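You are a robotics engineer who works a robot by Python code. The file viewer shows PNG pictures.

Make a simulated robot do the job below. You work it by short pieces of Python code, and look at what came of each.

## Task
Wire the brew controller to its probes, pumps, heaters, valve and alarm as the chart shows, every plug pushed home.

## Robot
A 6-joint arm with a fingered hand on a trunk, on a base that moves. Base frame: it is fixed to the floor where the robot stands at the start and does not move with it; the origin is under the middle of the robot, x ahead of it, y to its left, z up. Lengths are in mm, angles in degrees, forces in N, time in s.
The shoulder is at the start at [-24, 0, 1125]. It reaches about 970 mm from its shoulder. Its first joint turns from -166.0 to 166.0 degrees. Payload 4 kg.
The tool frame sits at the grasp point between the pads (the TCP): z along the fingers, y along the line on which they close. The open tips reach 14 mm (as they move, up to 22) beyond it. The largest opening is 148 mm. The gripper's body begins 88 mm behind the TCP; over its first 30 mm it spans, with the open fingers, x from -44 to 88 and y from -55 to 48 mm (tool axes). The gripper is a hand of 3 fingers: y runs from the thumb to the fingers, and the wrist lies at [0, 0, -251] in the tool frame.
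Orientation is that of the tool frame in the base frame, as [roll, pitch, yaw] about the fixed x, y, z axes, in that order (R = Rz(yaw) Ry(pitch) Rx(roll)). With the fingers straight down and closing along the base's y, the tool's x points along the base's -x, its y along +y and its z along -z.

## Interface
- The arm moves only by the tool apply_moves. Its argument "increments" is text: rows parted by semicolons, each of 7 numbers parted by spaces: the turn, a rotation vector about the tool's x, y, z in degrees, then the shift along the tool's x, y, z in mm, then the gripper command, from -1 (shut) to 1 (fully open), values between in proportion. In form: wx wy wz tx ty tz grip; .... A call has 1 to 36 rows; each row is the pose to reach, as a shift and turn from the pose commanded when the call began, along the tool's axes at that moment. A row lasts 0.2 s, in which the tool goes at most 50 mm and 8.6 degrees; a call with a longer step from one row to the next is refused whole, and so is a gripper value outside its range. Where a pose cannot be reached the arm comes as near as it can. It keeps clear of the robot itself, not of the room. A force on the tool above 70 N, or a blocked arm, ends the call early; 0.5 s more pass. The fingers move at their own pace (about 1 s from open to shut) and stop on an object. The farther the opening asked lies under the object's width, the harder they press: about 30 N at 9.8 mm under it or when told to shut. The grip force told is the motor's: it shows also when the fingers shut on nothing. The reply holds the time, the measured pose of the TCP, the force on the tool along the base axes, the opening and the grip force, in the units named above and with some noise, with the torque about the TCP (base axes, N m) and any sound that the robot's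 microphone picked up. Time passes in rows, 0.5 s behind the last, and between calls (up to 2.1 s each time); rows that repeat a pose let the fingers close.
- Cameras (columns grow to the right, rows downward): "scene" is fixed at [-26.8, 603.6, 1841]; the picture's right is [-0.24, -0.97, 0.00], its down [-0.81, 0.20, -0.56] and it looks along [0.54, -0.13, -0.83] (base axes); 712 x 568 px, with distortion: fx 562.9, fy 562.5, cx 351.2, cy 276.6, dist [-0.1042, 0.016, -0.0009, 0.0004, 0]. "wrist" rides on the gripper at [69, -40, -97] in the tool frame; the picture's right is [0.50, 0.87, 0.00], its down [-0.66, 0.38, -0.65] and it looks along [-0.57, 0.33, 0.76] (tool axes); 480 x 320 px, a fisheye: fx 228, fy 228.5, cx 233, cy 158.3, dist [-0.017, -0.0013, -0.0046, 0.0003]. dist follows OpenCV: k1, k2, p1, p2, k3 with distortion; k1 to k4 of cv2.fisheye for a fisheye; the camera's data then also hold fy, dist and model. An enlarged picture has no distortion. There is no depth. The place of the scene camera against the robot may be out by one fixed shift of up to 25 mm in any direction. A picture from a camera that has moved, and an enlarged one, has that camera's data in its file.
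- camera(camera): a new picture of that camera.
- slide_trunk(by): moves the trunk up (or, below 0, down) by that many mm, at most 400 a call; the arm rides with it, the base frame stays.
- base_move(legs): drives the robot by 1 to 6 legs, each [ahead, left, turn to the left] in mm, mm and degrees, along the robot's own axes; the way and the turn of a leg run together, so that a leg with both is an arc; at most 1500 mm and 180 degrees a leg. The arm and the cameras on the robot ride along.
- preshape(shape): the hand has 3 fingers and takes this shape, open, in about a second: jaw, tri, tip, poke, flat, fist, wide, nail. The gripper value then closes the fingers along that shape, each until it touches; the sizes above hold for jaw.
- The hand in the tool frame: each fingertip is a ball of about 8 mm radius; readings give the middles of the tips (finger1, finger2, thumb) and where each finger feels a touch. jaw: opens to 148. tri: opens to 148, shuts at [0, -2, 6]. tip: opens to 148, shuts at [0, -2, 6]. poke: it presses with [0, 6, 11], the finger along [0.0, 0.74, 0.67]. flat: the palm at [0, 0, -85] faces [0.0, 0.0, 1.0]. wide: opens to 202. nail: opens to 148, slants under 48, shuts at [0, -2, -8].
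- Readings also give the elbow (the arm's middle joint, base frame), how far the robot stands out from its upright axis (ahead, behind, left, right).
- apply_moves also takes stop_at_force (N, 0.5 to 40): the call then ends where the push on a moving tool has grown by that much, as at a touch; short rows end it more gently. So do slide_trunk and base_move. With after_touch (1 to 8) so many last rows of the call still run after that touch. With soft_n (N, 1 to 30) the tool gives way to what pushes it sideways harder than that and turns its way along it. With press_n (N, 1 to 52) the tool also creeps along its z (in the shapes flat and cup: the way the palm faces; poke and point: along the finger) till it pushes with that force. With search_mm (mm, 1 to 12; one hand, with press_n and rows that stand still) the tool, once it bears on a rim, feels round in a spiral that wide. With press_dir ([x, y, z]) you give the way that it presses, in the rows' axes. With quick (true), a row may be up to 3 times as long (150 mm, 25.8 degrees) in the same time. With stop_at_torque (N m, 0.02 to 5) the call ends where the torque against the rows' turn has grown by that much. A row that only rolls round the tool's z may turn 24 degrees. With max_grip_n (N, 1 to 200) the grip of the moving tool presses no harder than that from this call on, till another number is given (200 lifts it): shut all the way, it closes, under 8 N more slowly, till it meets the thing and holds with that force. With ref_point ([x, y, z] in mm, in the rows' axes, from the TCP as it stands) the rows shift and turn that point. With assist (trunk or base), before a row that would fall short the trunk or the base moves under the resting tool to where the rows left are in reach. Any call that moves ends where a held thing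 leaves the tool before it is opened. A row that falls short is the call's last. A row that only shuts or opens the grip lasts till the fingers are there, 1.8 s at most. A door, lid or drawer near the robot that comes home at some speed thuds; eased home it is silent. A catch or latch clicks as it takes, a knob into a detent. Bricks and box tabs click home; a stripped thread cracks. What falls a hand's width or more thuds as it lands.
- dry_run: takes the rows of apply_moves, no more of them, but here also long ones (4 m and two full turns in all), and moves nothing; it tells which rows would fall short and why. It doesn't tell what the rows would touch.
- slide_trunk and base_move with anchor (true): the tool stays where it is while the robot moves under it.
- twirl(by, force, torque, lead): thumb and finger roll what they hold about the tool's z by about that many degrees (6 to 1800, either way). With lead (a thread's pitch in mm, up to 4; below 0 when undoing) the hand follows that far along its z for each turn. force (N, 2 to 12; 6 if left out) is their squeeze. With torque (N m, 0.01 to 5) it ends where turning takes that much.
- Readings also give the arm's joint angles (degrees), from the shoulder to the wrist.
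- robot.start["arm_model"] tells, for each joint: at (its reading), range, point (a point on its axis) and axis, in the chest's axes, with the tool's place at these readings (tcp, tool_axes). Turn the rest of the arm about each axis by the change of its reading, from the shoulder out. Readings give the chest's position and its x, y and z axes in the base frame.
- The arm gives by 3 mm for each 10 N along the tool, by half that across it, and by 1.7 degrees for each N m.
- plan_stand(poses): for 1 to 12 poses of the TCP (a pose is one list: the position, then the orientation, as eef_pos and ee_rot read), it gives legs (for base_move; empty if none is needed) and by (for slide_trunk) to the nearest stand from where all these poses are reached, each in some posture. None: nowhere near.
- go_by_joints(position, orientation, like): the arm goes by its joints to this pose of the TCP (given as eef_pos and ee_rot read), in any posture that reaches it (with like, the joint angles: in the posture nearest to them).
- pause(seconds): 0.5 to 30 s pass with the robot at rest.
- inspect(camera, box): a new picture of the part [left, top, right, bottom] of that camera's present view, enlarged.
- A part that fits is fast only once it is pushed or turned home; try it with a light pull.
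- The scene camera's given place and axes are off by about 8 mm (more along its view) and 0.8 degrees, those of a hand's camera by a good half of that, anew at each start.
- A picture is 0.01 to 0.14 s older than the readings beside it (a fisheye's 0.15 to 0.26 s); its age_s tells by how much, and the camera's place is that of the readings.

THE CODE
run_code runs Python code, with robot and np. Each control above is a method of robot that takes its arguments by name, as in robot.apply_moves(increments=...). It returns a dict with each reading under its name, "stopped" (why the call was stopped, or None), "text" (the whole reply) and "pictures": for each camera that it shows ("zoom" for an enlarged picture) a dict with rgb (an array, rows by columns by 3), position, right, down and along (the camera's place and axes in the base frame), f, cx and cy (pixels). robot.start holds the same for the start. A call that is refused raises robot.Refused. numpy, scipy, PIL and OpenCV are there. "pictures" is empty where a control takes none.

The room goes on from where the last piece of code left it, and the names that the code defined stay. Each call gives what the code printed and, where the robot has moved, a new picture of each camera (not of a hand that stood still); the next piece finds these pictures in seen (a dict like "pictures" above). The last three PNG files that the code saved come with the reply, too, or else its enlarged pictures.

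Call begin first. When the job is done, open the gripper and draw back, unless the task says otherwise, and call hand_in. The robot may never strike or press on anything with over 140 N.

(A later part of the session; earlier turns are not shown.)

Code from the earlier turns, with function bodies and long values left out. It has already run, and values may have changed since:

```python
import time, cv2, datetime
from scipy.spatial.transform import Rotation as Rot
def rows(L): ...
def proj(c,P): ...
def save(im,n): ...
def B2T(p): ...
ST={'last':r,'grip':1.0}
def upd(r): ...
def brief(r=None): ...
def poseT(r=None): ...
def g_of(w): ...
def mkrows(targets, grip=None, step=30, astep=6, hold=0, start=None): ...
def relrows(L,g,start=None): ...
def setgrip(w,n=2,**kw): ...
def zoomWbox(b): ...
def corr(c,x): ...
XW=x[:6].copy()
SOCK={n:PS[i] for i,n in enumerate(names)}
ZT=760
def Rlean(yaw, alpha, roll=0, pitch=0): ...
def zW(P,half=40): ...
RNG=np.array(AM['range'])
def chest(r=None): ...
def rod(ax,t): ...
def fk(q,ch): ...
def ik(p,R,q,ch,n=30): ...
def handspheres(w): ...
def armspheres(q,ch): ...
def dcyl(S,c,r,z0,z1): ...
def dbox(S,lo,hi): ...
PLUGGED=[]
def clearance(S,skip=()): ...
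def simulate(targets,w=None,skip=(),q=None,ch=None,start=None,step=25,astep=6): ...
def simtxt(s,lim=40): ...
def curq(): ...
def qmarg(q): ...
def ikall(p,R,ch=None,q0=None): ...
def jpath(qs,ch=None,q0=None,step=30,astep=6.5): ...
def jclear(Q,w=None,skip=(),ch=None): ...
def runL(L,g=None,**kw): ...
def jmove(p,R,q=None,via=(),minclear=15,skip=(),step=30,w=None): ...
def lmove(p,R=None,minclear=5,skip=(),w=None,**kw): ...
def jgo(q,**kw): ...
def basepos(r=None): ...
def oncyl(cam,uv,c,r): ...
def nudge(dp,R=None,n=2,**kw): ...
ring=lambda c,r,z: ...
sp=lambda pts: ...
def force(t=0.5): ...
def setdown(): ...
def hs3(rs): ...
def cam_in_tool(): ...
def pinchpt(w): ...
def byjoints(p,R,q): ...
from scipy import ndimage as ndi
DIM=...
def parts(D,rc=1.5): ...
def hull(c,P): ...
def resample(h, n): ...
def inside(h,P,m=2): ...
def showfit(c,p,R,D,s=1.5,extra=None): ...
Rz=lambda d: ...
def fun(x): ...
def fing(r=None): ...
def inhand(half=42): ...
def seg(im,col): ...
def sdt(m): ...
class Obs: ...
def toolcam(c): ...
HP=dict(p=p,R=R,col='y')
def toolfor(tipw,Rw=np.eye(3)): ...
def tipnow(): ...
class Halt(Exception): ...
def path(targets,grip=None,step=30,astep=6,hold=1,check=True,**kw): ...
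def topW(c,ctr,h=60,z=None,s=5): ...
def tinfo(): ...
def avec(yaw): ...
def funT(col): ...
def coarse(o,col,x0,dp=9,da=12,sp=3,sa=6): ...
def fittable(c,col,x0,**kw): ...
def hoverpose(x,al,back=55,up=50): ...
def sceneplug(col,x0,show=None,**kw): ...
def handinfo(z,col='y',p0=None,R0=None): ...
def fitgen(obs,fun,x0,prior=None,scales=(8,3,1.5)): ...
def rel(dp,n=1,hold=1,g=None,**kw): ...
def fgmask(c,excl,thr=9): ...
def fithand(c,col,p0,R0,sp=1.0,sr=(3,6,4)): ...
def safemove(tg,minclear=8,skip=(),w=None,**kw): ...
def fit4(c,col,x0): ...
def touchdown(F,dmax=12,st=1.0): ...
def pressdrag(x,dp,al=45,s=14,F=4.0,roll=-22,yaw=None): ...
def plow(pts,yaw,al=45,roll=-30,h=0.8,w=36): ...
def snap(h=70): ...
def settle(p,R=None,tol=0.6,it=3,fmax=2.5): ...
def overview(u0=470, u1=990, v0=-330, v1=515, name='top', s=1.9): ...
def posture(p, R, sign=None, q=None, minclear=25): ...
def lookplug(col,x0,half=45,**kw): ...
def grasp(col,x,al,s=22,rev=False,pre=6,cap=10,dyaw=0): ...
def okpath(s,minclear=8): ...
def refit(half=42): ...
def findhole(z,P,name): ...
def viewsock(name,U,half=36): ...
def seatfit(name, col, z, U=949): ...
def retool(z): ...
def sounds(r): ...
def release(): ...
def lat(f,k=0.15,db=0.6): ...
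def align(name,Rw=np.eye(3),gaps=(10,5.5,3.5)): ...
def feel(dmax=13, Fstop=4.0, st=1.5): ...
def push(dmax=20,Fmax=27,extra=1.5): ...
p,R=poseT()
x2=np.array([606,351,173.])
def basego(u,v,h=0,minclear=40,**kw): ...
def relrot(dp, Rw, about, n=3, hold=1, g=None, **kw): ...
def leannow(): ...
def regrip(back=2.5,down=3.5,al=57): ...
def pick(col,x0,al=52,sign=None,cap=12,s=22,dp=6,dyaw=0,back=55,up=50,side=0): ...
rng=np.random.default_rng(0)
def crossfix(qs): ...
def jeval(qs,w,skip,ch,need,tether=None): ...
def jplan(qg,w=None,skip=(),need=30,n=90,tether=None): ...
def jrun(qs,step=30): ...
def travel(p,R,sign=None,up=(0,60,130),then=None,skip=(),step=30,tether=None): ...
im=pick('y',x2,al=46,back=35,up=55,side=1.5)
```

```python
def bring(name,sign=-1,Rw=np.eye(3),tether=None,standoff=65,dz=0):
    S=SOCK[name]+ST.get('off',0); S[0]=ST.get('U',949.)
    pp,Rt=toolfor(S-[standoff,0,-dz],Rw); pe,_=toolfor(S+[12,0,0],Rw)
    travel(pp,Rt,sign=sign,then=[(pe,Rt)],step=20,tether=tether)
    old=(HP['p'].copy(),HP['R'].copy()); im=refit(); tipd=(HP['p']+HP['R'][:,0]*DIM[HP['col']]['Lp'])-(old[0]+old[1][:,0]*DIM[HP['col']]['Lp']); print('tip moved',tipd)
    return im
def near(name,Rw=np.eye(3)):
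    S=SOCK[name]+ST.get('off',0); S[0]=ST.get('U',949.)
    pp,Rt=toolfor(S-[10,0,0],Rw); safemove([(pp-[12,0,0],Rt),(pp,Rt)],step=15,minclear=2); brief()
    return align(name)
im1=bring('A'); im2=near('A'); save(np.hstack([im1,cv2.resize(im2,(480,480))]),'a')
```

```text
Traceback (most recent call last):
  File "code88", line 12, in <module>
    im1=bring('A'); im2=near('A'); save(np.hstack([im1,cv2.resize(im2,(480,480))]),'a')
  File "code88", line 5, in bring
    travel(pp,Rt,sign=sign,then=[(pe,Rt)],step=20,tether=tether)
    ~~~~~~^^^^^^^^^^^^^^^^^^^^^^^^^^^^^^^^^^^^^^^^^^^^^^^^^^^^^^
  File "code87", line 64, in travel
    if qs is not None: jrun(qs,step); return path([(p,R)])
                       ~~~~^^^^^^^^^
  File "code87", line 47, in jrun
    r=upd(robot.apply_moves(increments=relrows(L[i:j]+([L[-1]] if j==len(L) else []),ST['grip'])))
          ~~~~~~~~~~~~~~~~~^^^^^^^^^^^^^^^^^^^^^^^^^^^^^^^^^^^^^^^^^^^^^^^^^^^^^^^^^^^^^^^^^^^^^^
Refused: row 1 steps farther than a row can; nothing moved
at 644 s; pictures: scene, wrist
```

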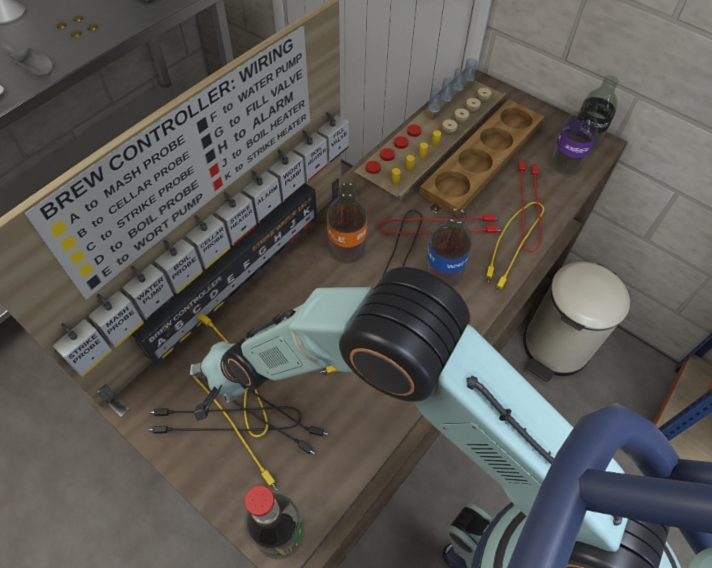

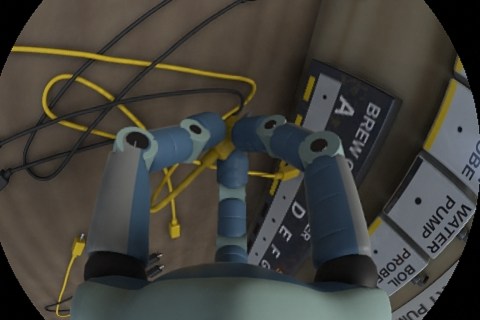

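```python
force(); brief()
def jrun(qs,step=30):
    ch=chest(); Q=jpath(qs[1:],step=step); p0,R0=poseT(); f0,G0,_=fk(curq(),ch); dp=p0-f0; dr=Rot.from_matrix(R0@G0.T).as_rotvec(); L=[]
    for i,qq in enumerate(Q):
        a,B,_=fk(qq,ch); L.append((a+dp,Rot.from_rotvec(dr).as_matrix()@B))
    i=0; st=(p0,R0)
    while i<len(L):
        j=min(len(L),i+12)
        while j<len(L) and abs(Q[j-1][5])<13 and j<i+20: j+=1
        r=upd(robot.apply_moves(increments=relrows(L[i:j]+([L[-1]] if j==len(L) else []),ST['grip'],start=st)))
        if r['stopped']: raise Halt(r['stopped'])
        if np.abs(curq()-Q[j-1]).max()>25 or np.linalg.norm(poseT()[0]-L[j-1][0])>15: raise Halt('posture differs %s %s %s'%(curq(),Q[j-1],poseT()[0]-L[j-1][0]))
        i=j; st=L[j-1]
def path(targets,grip=None,step=30,astep=6,hold=1,check=True,**kw):
    L,g=mkrows(targets,grip,step,astep,hold); ST['grip']=g; st=poseT()
    while L:
        n=min(len(L),26); ch,L=L[:n],L[n:]
        r=upd(robot.apply_moves(increments=relrows(ch,g,start=st),**kw)); st=ch[-1]
        if r['stopped']:
            if 'stop_at_force' in kw and 'as much as was asked' in r['stopped']: print('touch stop'); break
            raise Halt(r['stopped'])
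        if check and np.linalg.norm(poseT()[0]-ch[-1][0])>10 and 'press_n' not in kw: raise Halt('short by %s'%(poseT()[0]-ch[-1][0]))
    return r
im1=bring('A'); im2=near('A'); save(np.hstack([im1,cv2.resize(im2,(480,480))]),'a')
```

```text
t 644.4 T-pos [812.35 322.97 863.2 ] F [-0.05 -0.04 -0.04] w 15.7 gf 5.4 stop None J [-8.0, 40.7, 0.0, 99.4, 12.5, 0.3, 13.9]
hand fit [ 1.6 -2.4  1.2 -1.8 -2.3  0.5] 0.86 0.74 50 fingers [[-13.5, 2.2, 16.0], [-22.2, -9.8, 2.3], [-22.1, 14.7, 4.1]]
tip moved [ 2.12  1.74 -1.22]
t 648.2 T-pos [903.9  340.86 843.3 ] F [-0.44 -0.42  0.  ] w 15.7 gf 5.4 stop None J [-10.9, 52.3, 0.0, 84.3, 46.1, -10.8, 23.2]
hole [949.   338.41 831.5 ] size [4.62 4.38] tip [938.9  337.84 831.84] tip-hole [-10.1   -0.57   0.34]
hole [949.   337.87 828.98] size [4.62 4.25] tip [943.15 339.14 830.14] tip-hole [-5.85  1.27  1.17]
hole [949.   337.37 830.32] size [4.5  4.38] tip [945.55 336.69 829.94] tip-hole [-3.45 -0.69 -0.38]
at 652 s; pictures: scene, wrist, a.png
```

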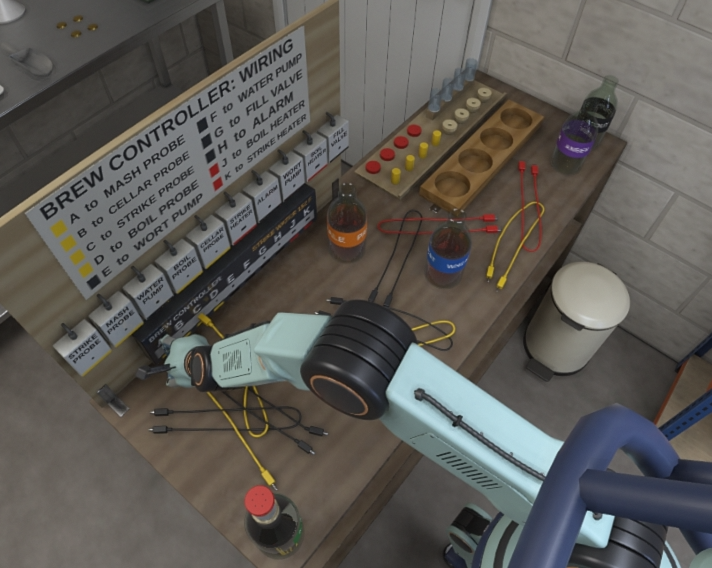

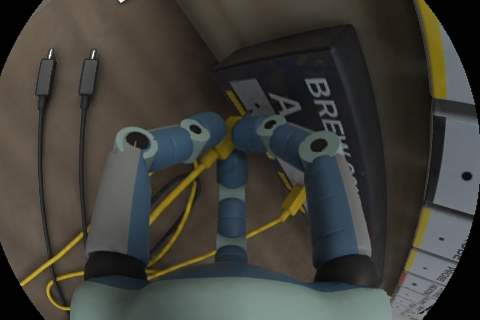

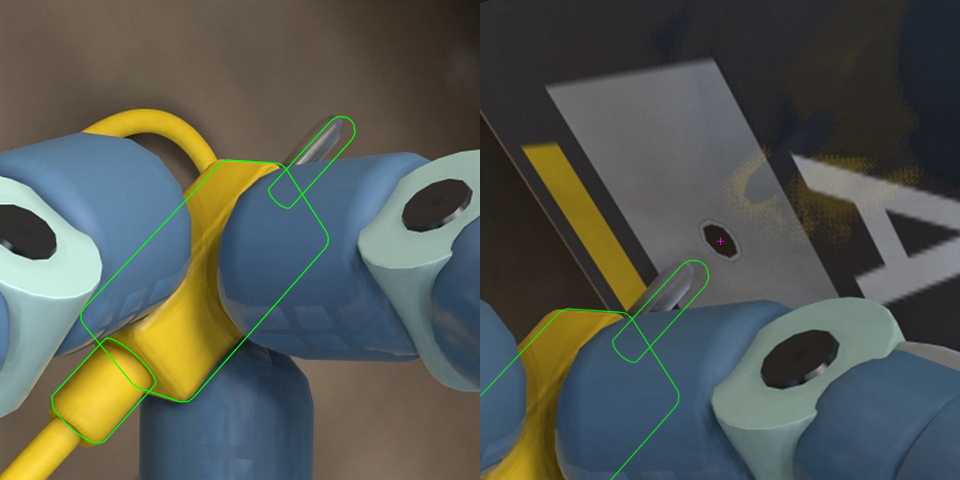

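```python
tot,f=feel(); H,im,z=viewsock('A',949); save(im,'a')
```

```text
feel 1.5 -2.1 [-0.3  0.4 -0.2] []
   feel 3.0 -1.0 [-0.1  0.4 -0.3] []
   feel 4.5 1.4 [-0.2  0.2  0.3] []
   feel 6.0 2.6 [-0.3  0.2 -0.2] []
   feel 7.5 2.9 [-0.1  0.6 -0.4] []
   feel 9.0 3.6 [-1.  -0.3 -0.4] []
   feel 10.5 5.8 [-2.2  0.3  0.3] []
   feel 12.0 6.3 [-4.5 -1.   1.7] []
no hole found
at 660 s; pictures: scene, wrist, a.png
```

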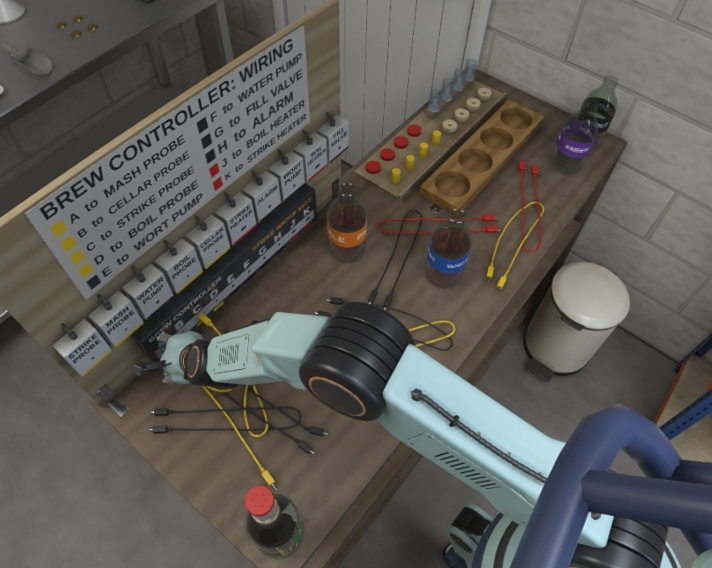

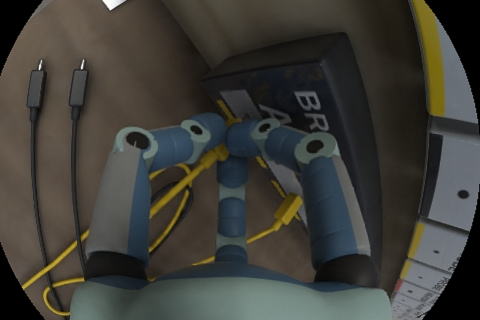

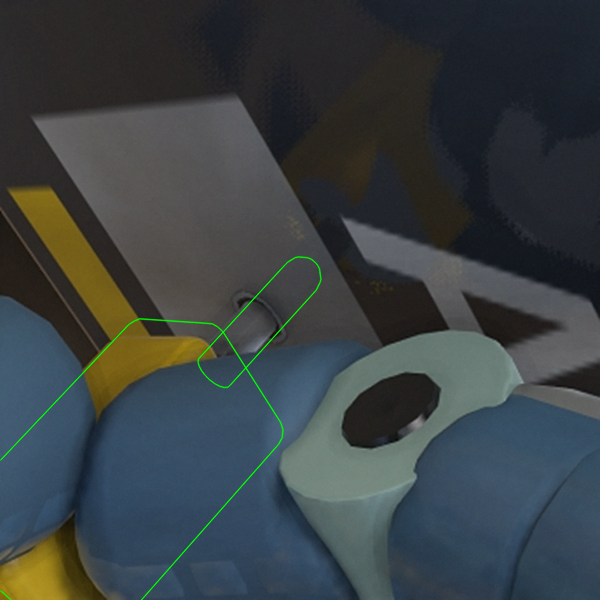

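```python
def pushto(F,dmax=7):
    tot=0; f=force()
    while f[0]>-F and tot<dmax:
        r=rel(np.array([1.5,0,0])+lat(f),hold=3); tot+=1.5; f=B2T(r['mean force'])
        if r.get('heard'): print('heard',r['heard'])
    print('   pushto',tot,f.round(1)); return tot,f
pushto(9); regrip(); ims=[inhand(45)['rgb']]
ok=push(); ims.append(inhand(45)['rgb']); print(ok); save(np.clip(np.hstack(ims)*1.4,0,255).astype(np.uint8),'a')
```

```text
pushto 7.5 [-11.3  -0.7   0.8]
   z 839.8 F [ 1.1  -1.02  1.47] tipz [842.2 832.7 832.6] r [ 2.  12.1 13.1] w 17.4 gf 29.2 [(0, [5.3, -1.7, -7.9], np.float64(834.4)), (1, [0.1, 4.1, -0.4], np.float64(832.3)), (2, [-0.8, -5.2, 0.8], np.float64(833.4))]
   push 3: -4.4 -1.1 3.6  | 6: -8.5 -1.6 3.8  | 7.5: -10.4 -1.5 3.4  | 9: -11.6 -1.1 3.7  | 10.5: -11.5 -1 2.4  | 12: -12.1 -0.8 2  | 13.5: -12.5 -1.1 1.6 snap | 15: -15.6 -0.8 1.9 
True
at 684 s; pictures: scene, wrist, a.png
```

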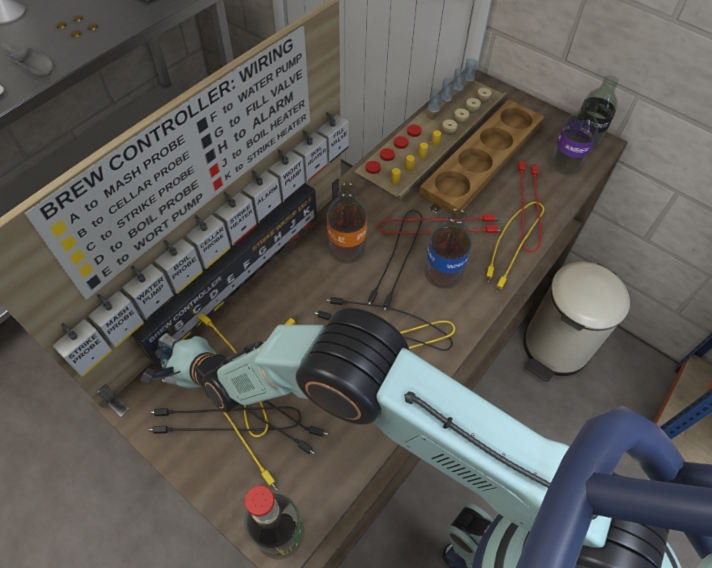

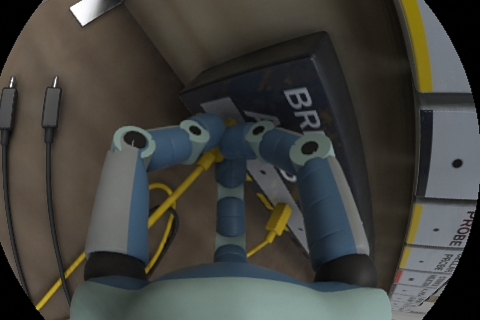

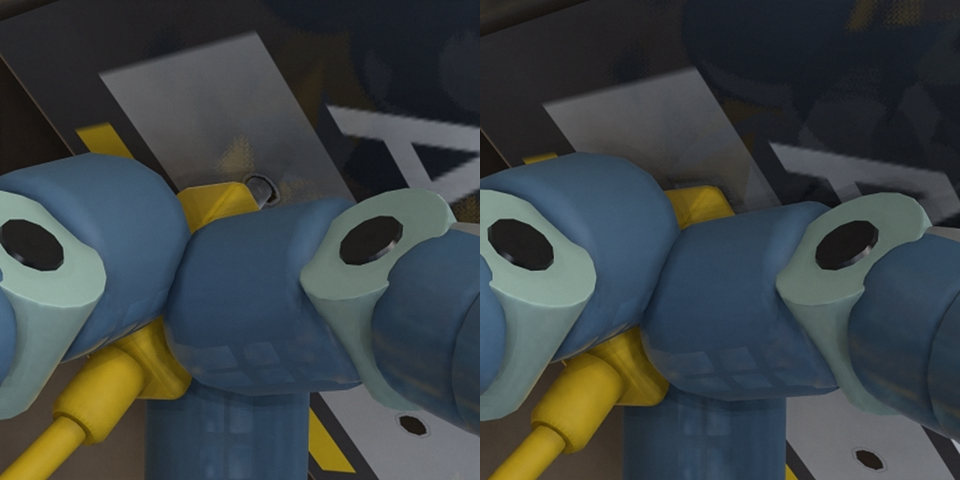

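```python
def checkseat(name):
    force(); S=SOCK[name].copy(); z1=zW(S-[12,0,0],32); return np.clip(z1['rgb']*1.4,0,255).astype(np.uint8)
release(); PLUGGED.append('A'); save(checkseat('A'),'a')
def park(v=-30):
    b=basepos(); travel(np.array([700,b[1]-260,1080.]),Rlean(0,58),sign=-1)
park(); brief(); overview(v0=50,u0=560,s=1.9)
```

```text
t 693.4 T-pos [ 699.3   -37.53 1077.6 ] F [-0.06 -0.08 -0.3 ] w 25.6 gf 0.1 stop None J [40.8, 15.8, 0.0, 120.3, -70.7, -39.4, 106.2]
at 693 s; pictures: scene, wrist, a.png, top.png
```

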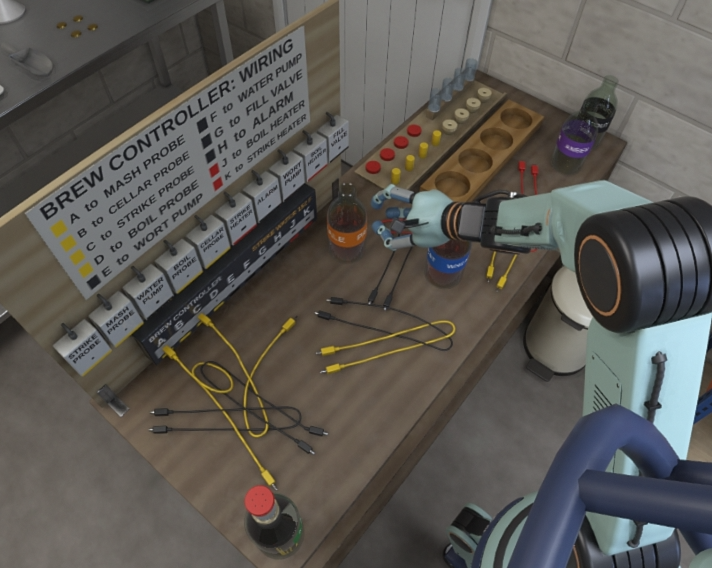

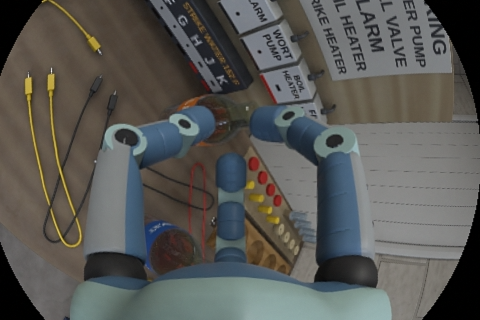

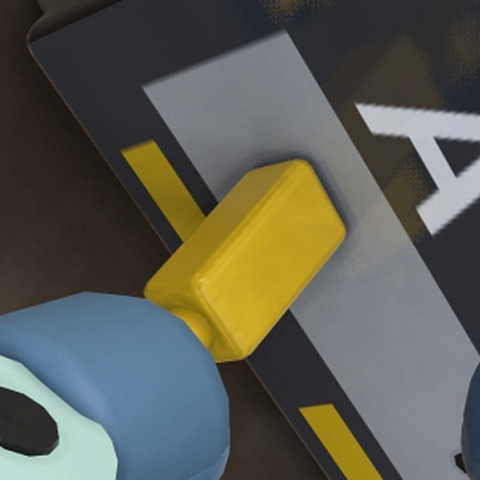

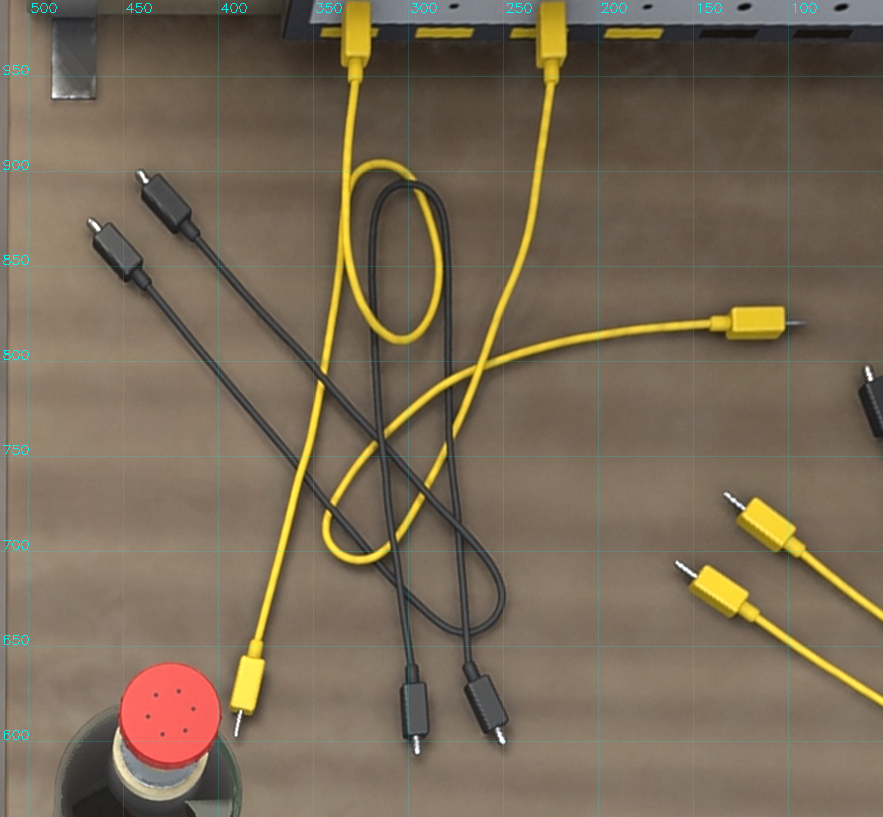

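```python
def inhand(half=42):
    z=zoomWbox([232-half,128-half,232+half,128+half]); return corr(z,XW)
def refit(half=44,keep=0.85):
    force(); z=inhand(half); p,R,inf,o=fithand(z,HP['col'],HP['p0'],HP['R0']); t=np.array(ST['last']['fingertips'])
    Lp=DIM[HP['col']]['Lp']; tc=toolcam(z); dpx=proj(tc,p+R[:,0]*Lp)-proj(tc,HP['p']+HP['R'][:,0]*Lp)
    take=inf[2]>=min(keep,HP.get('fr',0)-0.02) or np.linalg.norm(dpx)>14
    print('hand fit',inf[0].round(1),round(float(inf[1]),2),round(inf[2],2),inf[3],'fingers',((t-p)@R).round(1).tolist(),'tip px',dpx.round(0),'taken' if take else 'kept old')
    if take: HP.update(p=p,R=R,fr=inf[2])
    HP.update(z=z,o=o)
    return showfit(tc,HP['p'],HP['R'],DIM[HP['col']],s=1)
def pick(col,x0,al=52,sign=None,cap=12,s=22,dp=6,dyaw=0,back=55,up=50,side=0,da=12):
    ph,pg,Rg=hoverpose(np.array(x0,float)+[0,0,dyaw],al,back,up); setgrip(70); travel(ph,Rg,sign=sign,then=[(pg,Rg)])
    x,fr,im=lookplug(col,x0,dp=dp,da=da); IM.append(im); ST['x']=x
    if fr<0.7: raise Halt('poor fit')
    a=avec(x[2]); grasp(col,x+np.r_[side*np.array([-a[1],a[0]]),0],al,s=s,cap=6,dyaw=dyaw)
    rel([0,0,10],n=3,hold=0); rel([0,0,30],n=4,hold=3,max_grip_n=cap)
    Rl=Rlean(dyaw,al); HP.update(col=col,R=Rl.T,p=pinchpt(12+(DIM[col]['W']-13)/0.866)+Rl.T@np.array([s-1,-1.5,-3.5]),fr=0); HP['p0'],HP['R0']=HP['p'],HP['R']
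    IM.append(refit())
    if HP['fr']<0.6 or ST['last']['grip_width']<8: raise Halt('poor hand fit')
def bring(name,sign=-1,Rw=np.eye(3),tether=None,standoff=65,dz=0):
    S=SOCK[name]+ST.get('off',0); S[0]=ST.get('U',949.)
    pp,Rt=toolfor(S-[standoff,0,-dz],Rw); pe,_=toolfor(S+[12,0,0],Rw)
    travel(pp,Rt,sign=sign,then=[(pe,Rt)],step=20,tether=tether); IM.append(refit())
def near(name,Rw=np.eye(3)):
    S=SOCK[name]+ST.get('off',0); S[0]=ST.get('U',949.)
    pp,Rt=toolfor(S-[10,0,0],Rw); safemove([(pp-[12,0,0],Rt),(pp,Rt)],step=15,minclear=2); print('J',curq())
    IM.append(align(name)[60:540,60:540])
def feel(dmax=15,Fstop=4.0,st=1.5,Fearly=1.6,dmin=2.0):
    tot=0; f0=force(); u0=np.mean([tipnow()[0]-ST.get('U',949),-3.5]); log=[]; first=None
    while tot<dmax:
        r=rel([st,0,0],hold=3); tot+=st; f=B2T(r['mean force'])-f0; log.append('%.1f: %.1f %.1f %.1f'%(u0+tot,*f))
        if f[0]<-Fearly and first is None:
            first=u0+tot
            if first-(-f[0]*0.3)<dmin: break
        if f[0]<-Fstop: break
    print('   feel',' | '.join(log)); return first is not None and first+f[0]*0.0>=dmin and u0+tot>dmin+2
def seat(name,down=4.5):
    t,f=pushto(8); regrip(back=1+max(0,t-3)*0.6,down=down); ok=push()
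    if not ok:
        IM.append(inhand(45)['rgb']); raise Halt('no snap')
    release(); PLUGGED.append(name); IM.append(checkseat(name))
def insert(name,**kw):
    bring(name,**kw); near(name)
    if not feel():
        IM.append(viewsock(name,ST.get('U',949.))[1][60:540,60:540]); raise Halt('pin not in')
    seat(name)
IM=[]
def job(f,size=380):
    IM.clear()
    try: f()
    except Halt as e: print('HALT',e)
    finally:
        if IM: save(np.hstack([cv2.resize(i,(size,size),interpolation=cv2.INTER_AREA) for i in IM[-5:]]),'a')
        brief()
xp=sceneplug('y',[686,148,55.])
job(lambda:(pick('y',xp,sign=-1),insert('B')))
```

```text
scene fit [686.46 148.67  55.83] 0.57 0.98 124
wrist fit [686.31 148.41  55.37] 0.54 1.0 117
   z 781.4 F [-0.36  1.94  8.47] tipz [793.8 770.2 771.4] r [20.7 19.3 20. ] w 25.9 gf 0.1 [(1, [1.6, -2.7, -9.0], np.float64(761.2)), (2, [4.7, 3.1, -10.7], np.float64(760.7))]
   z 777.9 F [-2.43  0.59  6.51] tipz [781.8 769.8 769.7] r [ 6.6 14.4 12.5] w 14.8 gf 6.1 [(1, [-5.2, 3.6, 0.3], np.float64(770.2)), (2, [3.1, -0.2, -4.9], np.float64(764.8))]
hand fit [ 2.7 -0.5 -0.5 -3.7 -1.1  0.4] 0.23 0.9 62 fingers [[-17.5, 0.8, 18.3], [-25.0, -10.4, 4.1], [-25.2, 14.2, 4.9]] tip px [ 12. -12.] taken
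hand fit [ 2.8 -0.4  0.1 -1.4 -2.5  2.1] 0.53 0.69 64 fingers [[-16.9, 1.9, 17.6], [-25.2, -10.1, 4.1], [-23.6, 14.5, 4.9]] tip px [ 4. -7.] kept old
J [ -5.9  52.    0.   90.8   9.3 -21.5  57.9]
hole [949.   289.23 829.34] size [4.62 4.38] tip [940.62 289.31 830.3 ] tip-hole [-8.38  0.08  0.97]
hole [949.   289.36 827.77] size [4.75 4.38] tip [941.96 289.93 828.9 ] tip-hole [-7.04  0.56  1.13]
hole [949.  288.2 828.1] size [4.62 4.5 ] tip [944.91 287.69 827.6 ] tip-hole [-4.09 -0.51 -0.5 ]
   feel -2.3: 0.4 -0.4 -0.1 | -0.8: 0.1 -0.5 0.3 | 0.7: 0.2 -0.4 -0.1 | 2.2: -0.0 -0.6 -0.0 | 3.7: -0.3 -0.6 -0.1 | 5.2: -1.7 -0.4 -0.3 | 6.7: -2.8 -0.4 0.5 | 8.2: -5.0 -0.6 0.7
   pushto 6.0 [-9.9  0.3  0.3]
   z 837.9 F [ 0.42 -0.03  1.64] tipz [842.2 830.6 831. ] r [ 5.9 13.  13.3] w 16.2 gf 29.3 [(0, [4.7, -0.2, -7.5], np.float64(834.8)), (1, [-0.1, 5.1, 0.9], np.float64(831.4)), (2, [0.7, -5.1, 0.5], np.float64(831.4))]
HALT stopped in row 4: the held thing left the tool; the commanded pose is now the measured one
t 752.8 T-pos [931.6 289.2 844.9] F [-3.94  1.64  4.67] w 0.0 gf 6.1 stop stopped in row 4: the held thing left the tool; the commanded pose is now the measured one J [-5.4, 55.8, 0.0, 86.0, 7.4, -26.3, 59.1]
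at 753 s; pictures: scene, wrist, a.png
```

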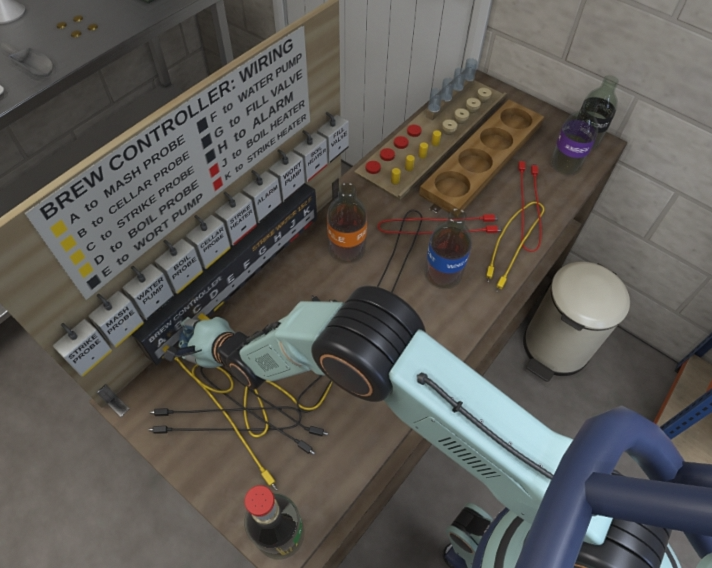

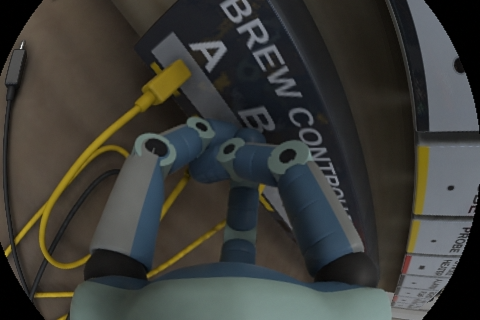

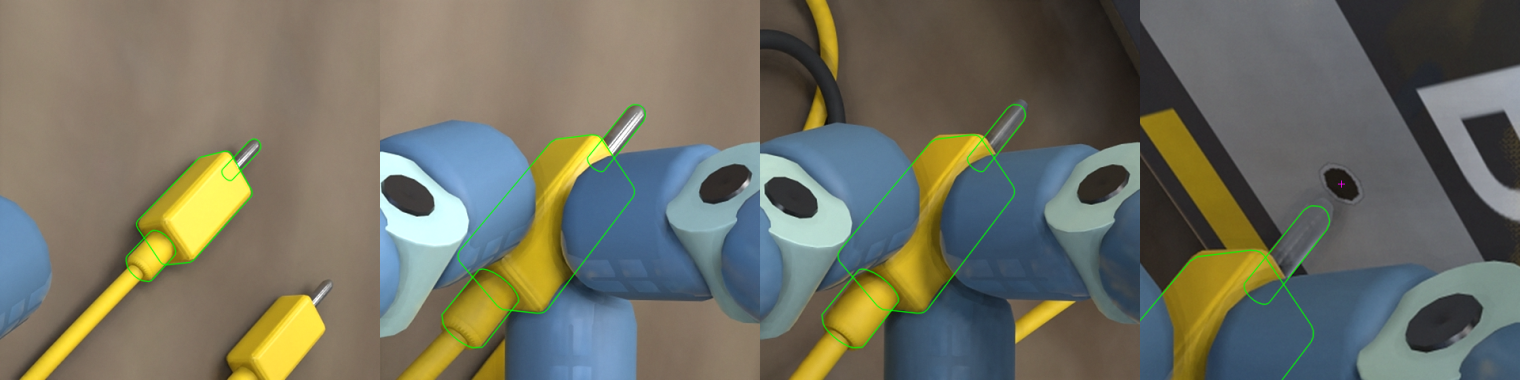

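```python
def lat(f,k=0.15,db=0.6): return np.array([0,k*f[1] if abs(f[1])>db else 0,k*f[2] if f[2]<-1.5 else 0])
rel([-6,0,4],n=2,hold=2); tinfo(); rel([-10,0,3],n=2,g=g_of(25),hold=2); rel([-20,0,0],n=3,hold=2); force(); tinfo()
z1=retool(zW(SOCK['B']-[15,0,0],36)); f,(xs,med,fr,n)=seatfit('B','y',z1); print(xs,med,fr,n)
save(showfit(z1,*f(xs),s=1.25),'a')
```

```text
z 848.3 F [-0.21 -0.14  2.52] tipz [841.4 847.9 842. ] r [11.5  6.8  7. ] w 0.0 gf 5.1 []
   z 847.9 F [ 0.1   0.46 -0.12] tipz [862.  834.3 837.2] r [20.8 20.9 20.2] w 25.1 gf 0.0 []
[-2.65 -1.58 -4.54 -0.02 -2.07 -2.18] 0.56976795 0.9117647058823529 102
at 757 s; pictures: scene, wrist, a.png
```

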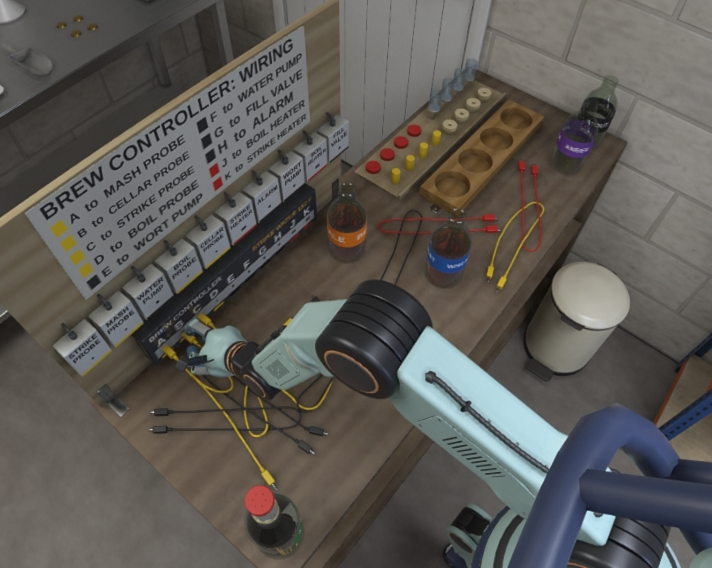

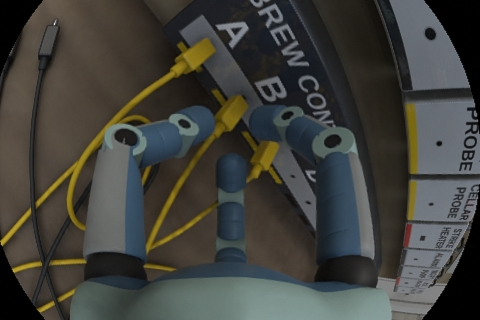

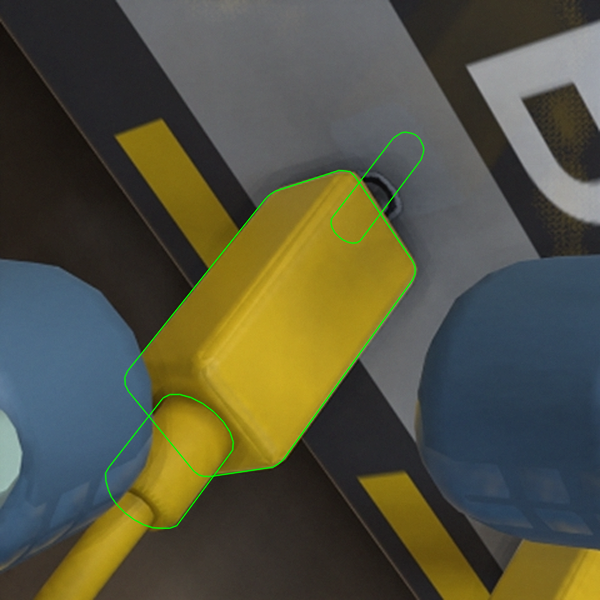

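```python
def push(dmax=20,Fmax=27,extra=1.5):
    tot=0; f=force(); snap_=False; left=None; log=[]
    try:
        while tot<dmax:
            st=3 if f[0]>-9 else 2
            if left is not None: st=left
            r=rel(np.array([st,0,0])+lat(f),hold=3); tot+=st; f=B2T(r['mean force']); log.append((tot,round(f[0],1),round(f[1],1),round(f[2],1),r.get('heard','')))
            if left is not None: break
            if 'snap' in str(r.get('heard','')) or 'click' in str(r.get('heard','')): snap_=True; left=extra
            if f[0]<-Fmax: break
    finally: print('   push',' | '.join('%g: %g %g %g %s'%l for l in log))
    return snap_
def repush(name,gap=6.5,al=58,dz=-1.5,s=21):
    dw=(DIM[HP['col']]['W']-13)/0.866; S=SOCK[name]+ST.get('off',0); S[0]=ST.get('U',949.)
    Rg=Rlean(0,al); pg=S+[-gap-s,0,dz]-Rg@pinchpt(13+dw)
    setgrip(25+dw); path([(pg-[14,0,-3],Rg),(pg,Rg)],step=8); force(); tinfo()
    setgrip(16+dw,3,max_grip_n=30); setgrip(0,4); tinfo(); IM.append(inhand(45)['rgb'])
    if not push(): IM.append(inhand(45)['rgb']); raise Halt('no snap')
    release(); PLUGGED.append(name); IM.append(checkseat(name))
job(lambda:repush('B'))
```

```text
z 838.1 F [ 0.15 -0.    0.18] tipz [852.4 825.7 826.3] r [20.8 20.9 20.2] w 25.1 gf 0.0 []
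   z 838.6 F [-0.05 -0.15  1.1 ] tipz [841.  831.4 831.3] r [ 2.9 14.1 12.9] w 15.9 gf 21.4 [(0, [4.4, -2.1, -7.4], np.float64(833.6)), (1, [0.6, 6.1, 0.3], np.float64(831.7)), (2, [-0.6, -5.3, 1.1], np.float64(832.5))]
   push 3: -4.2 0.1 1.9  | 6: -9.2 -0.6 3.6  | 8: -8.3 -0 2.9  | 11: -10.6 -0.3 2.8 snap | 12.5: -12.4 0.3 1.4 
t 773.9 T-pos [869.62 288.41 883.8 ] F [-0.24  0.27  0.1 ] w 25.5 gf 0.2 stop None J [-7.1, 45.8, 0.0, 102.9, 11.4, -34.3, 53.5]
at 774 s; pictures: scene, wrist, a.png
```

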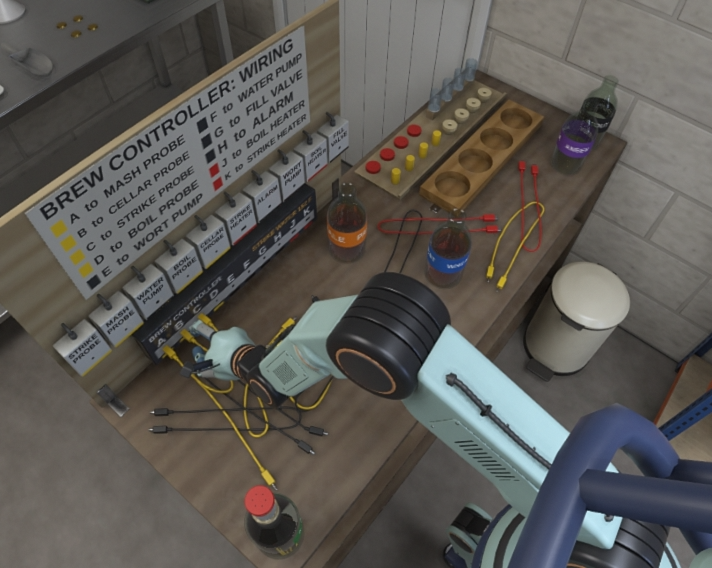

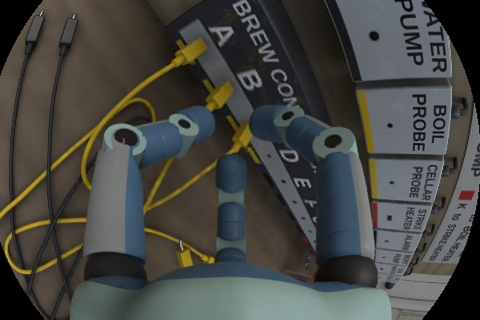

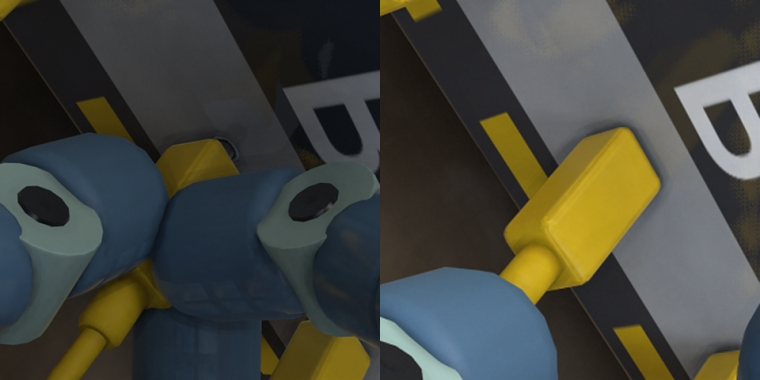

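```python
xk=sceneplug('k',[893,437,48.],show='s')
ph,pg,Rg=hoverpose(xk,52); setgrip(70); travel(ph,Rg,sign=-1,then=[(pg,Rg)]); brief()
force(); z1=zW(np.r_[xk[:2],ZT+6]-avec(xk[2])*14,40); o1=Obs(z1,'k'); x0=coarse(o1,'k',xk)
def fun(x):
    D=dict(DIM['k']); D.update(L=x[3],W=x[4],H=x[5],Lr=x[6],Dr=x[7]); return np.array([x[0],x[1],ZT+D['H']/2]),Rz(x[2]),D
xa=fitgen([o1],fun,list(x0)+[28,14,12,10,7.5]); print(xa)
save(np.hstack([showfit(z1,*fun(xa[0]),s=1.5),cv2.resize(np.dstack([o1.m,o1.m,o1.fin]).astype(np.uint8)*255,(720,720))]),'a')
```

```text
scene fit [893.98 435.92  39.09] 3.02 0.39 122
t 776.7 T-pos [836.6  389.81 829.9 ] F [ 0.16 -0.12  0.7 ] w 69.9 gf 0.1 stop None J [-4.2, 51.9, 0.0, 96.3, -52.6, -33.9, 83.6]
(array([894.95, 437.39,  41.36,  27.27,  11.95,  12.47,   9.82,   7.32]), np.float32(0.4028961), np.float64(0.9043478260869565), 115)
at 777 s; pictures: scene, wrist, s.png, a.png
```

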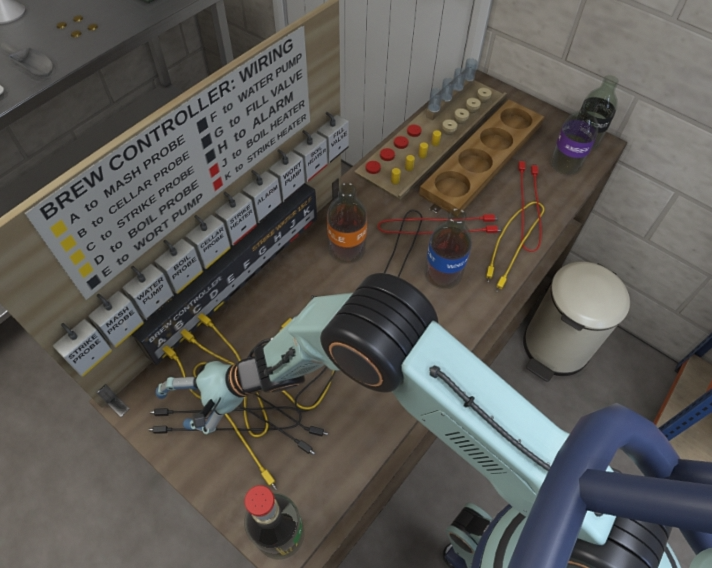

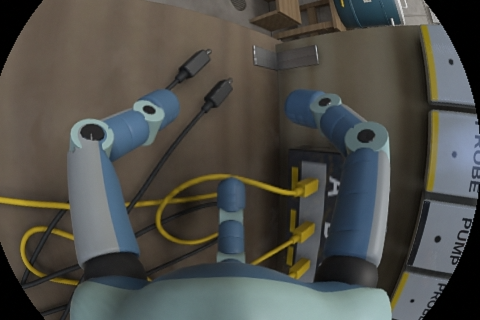

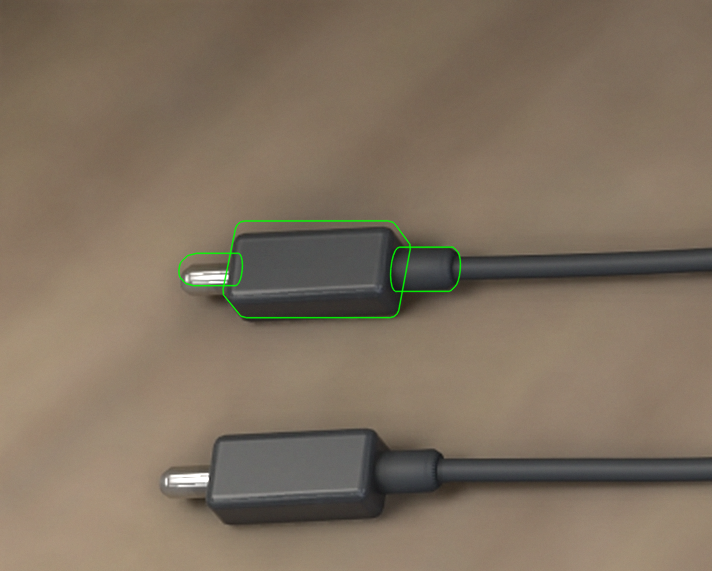

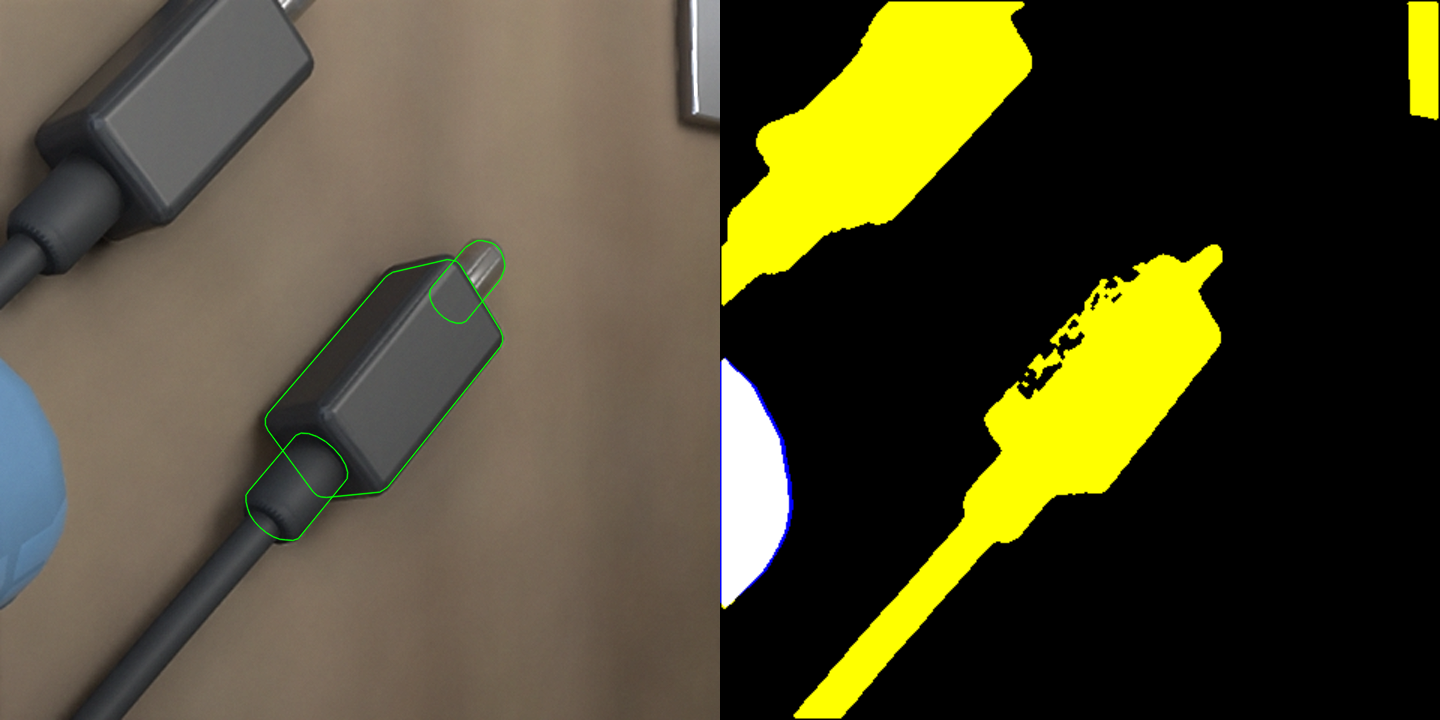

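```python
DIM['k'].update(L=28,W=13,H=12,Lr=9.6,Dr=7.8,Lp=9.7,Dp=5.5)
def seg(im,col):
    f=cv2.GaussianBlur(im.astype(np.float32),(0,0),0.9); Rr,G,B=f[...,0],f[...,1],f[...,2]; s=Rr+G+B+10
    fin=((B-Rr)/s>0.11)|(((G-Rr)/s>0.05)&(G>50))
    if im.shape[1]!=im.shape[0]: fin[:]=False
    fin=ndi.binary_dilation(ndi.binary_opening(fin,iterations=3),iterations=5)
    ch=(Rr-B)/s; tb=ch[(ch>0.05)&(ch<0.2)]; t=0.6*np.median(tb) if len(tb)>2000 else 0.06
    grey=ch<t
    if col=='y': m=((Rr+G)/2-B)>0.47*((Rr+G)/2)+2
    elif col=='r': m=(Rr-(G+B)/2)>0.48*Rr+3
    else: m=grey
    m=ndi.binary_opening(ndi.binary_closing(m,iterations=2),iterations=1)
    grey=ndi.binary_opening(ndi.binary_closing(grey,iterations=1),iterations=1)
    return m,fin,grey
def f_():
    pick('k',[894.5,437.5,41.4],sign=-1,dp=3); bring('F'); near('F')
job(f_,size=420)
```

```text
wrist fit [895.91 437.76  40.86] 1.16 0.79 114
   z 780.4 F [-1.33  0.05  7.04] tipz [791.7 769.6 769.5] r [19.6 21.2 19.3] w 25.0 gf 0.0 [(2, [3.9, 1.1, -9.9], np.float64(759.5))]
   z 776.1 F [-1.1   0.14  3.85] tipz [780.3 768.9 767.6] r [ 7.  14.5 13.3] w 14.7 gf 5.9 [(1, [-4.4, 3.9, -0.3], np.float64(768.6)), (2, [4.9, -1.8, -3.4], np.float64(764.1))]
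hand fit [-1.  -1.3 -1.  -6.2 16.5  0.2] 1.93 0.52 33 fingers [[-20.5, 1.5, 19.3], [-21.3, -11.6, 5.9], [-22.0, 14.0, 6.8]] tip px [-52.  23.] taken
HALT poor hand fit
t 797.7 T-pos [881.22 425.11 814.8 ] F [-0.24 -0.14 -0.03] w 13.6 gf 5.4 stop None J [-6.9, 58.2, 0.0, 82.6, -61.6, -29.0, 95.2]
at 798 s; pictures: scene, wrist, a.png
```

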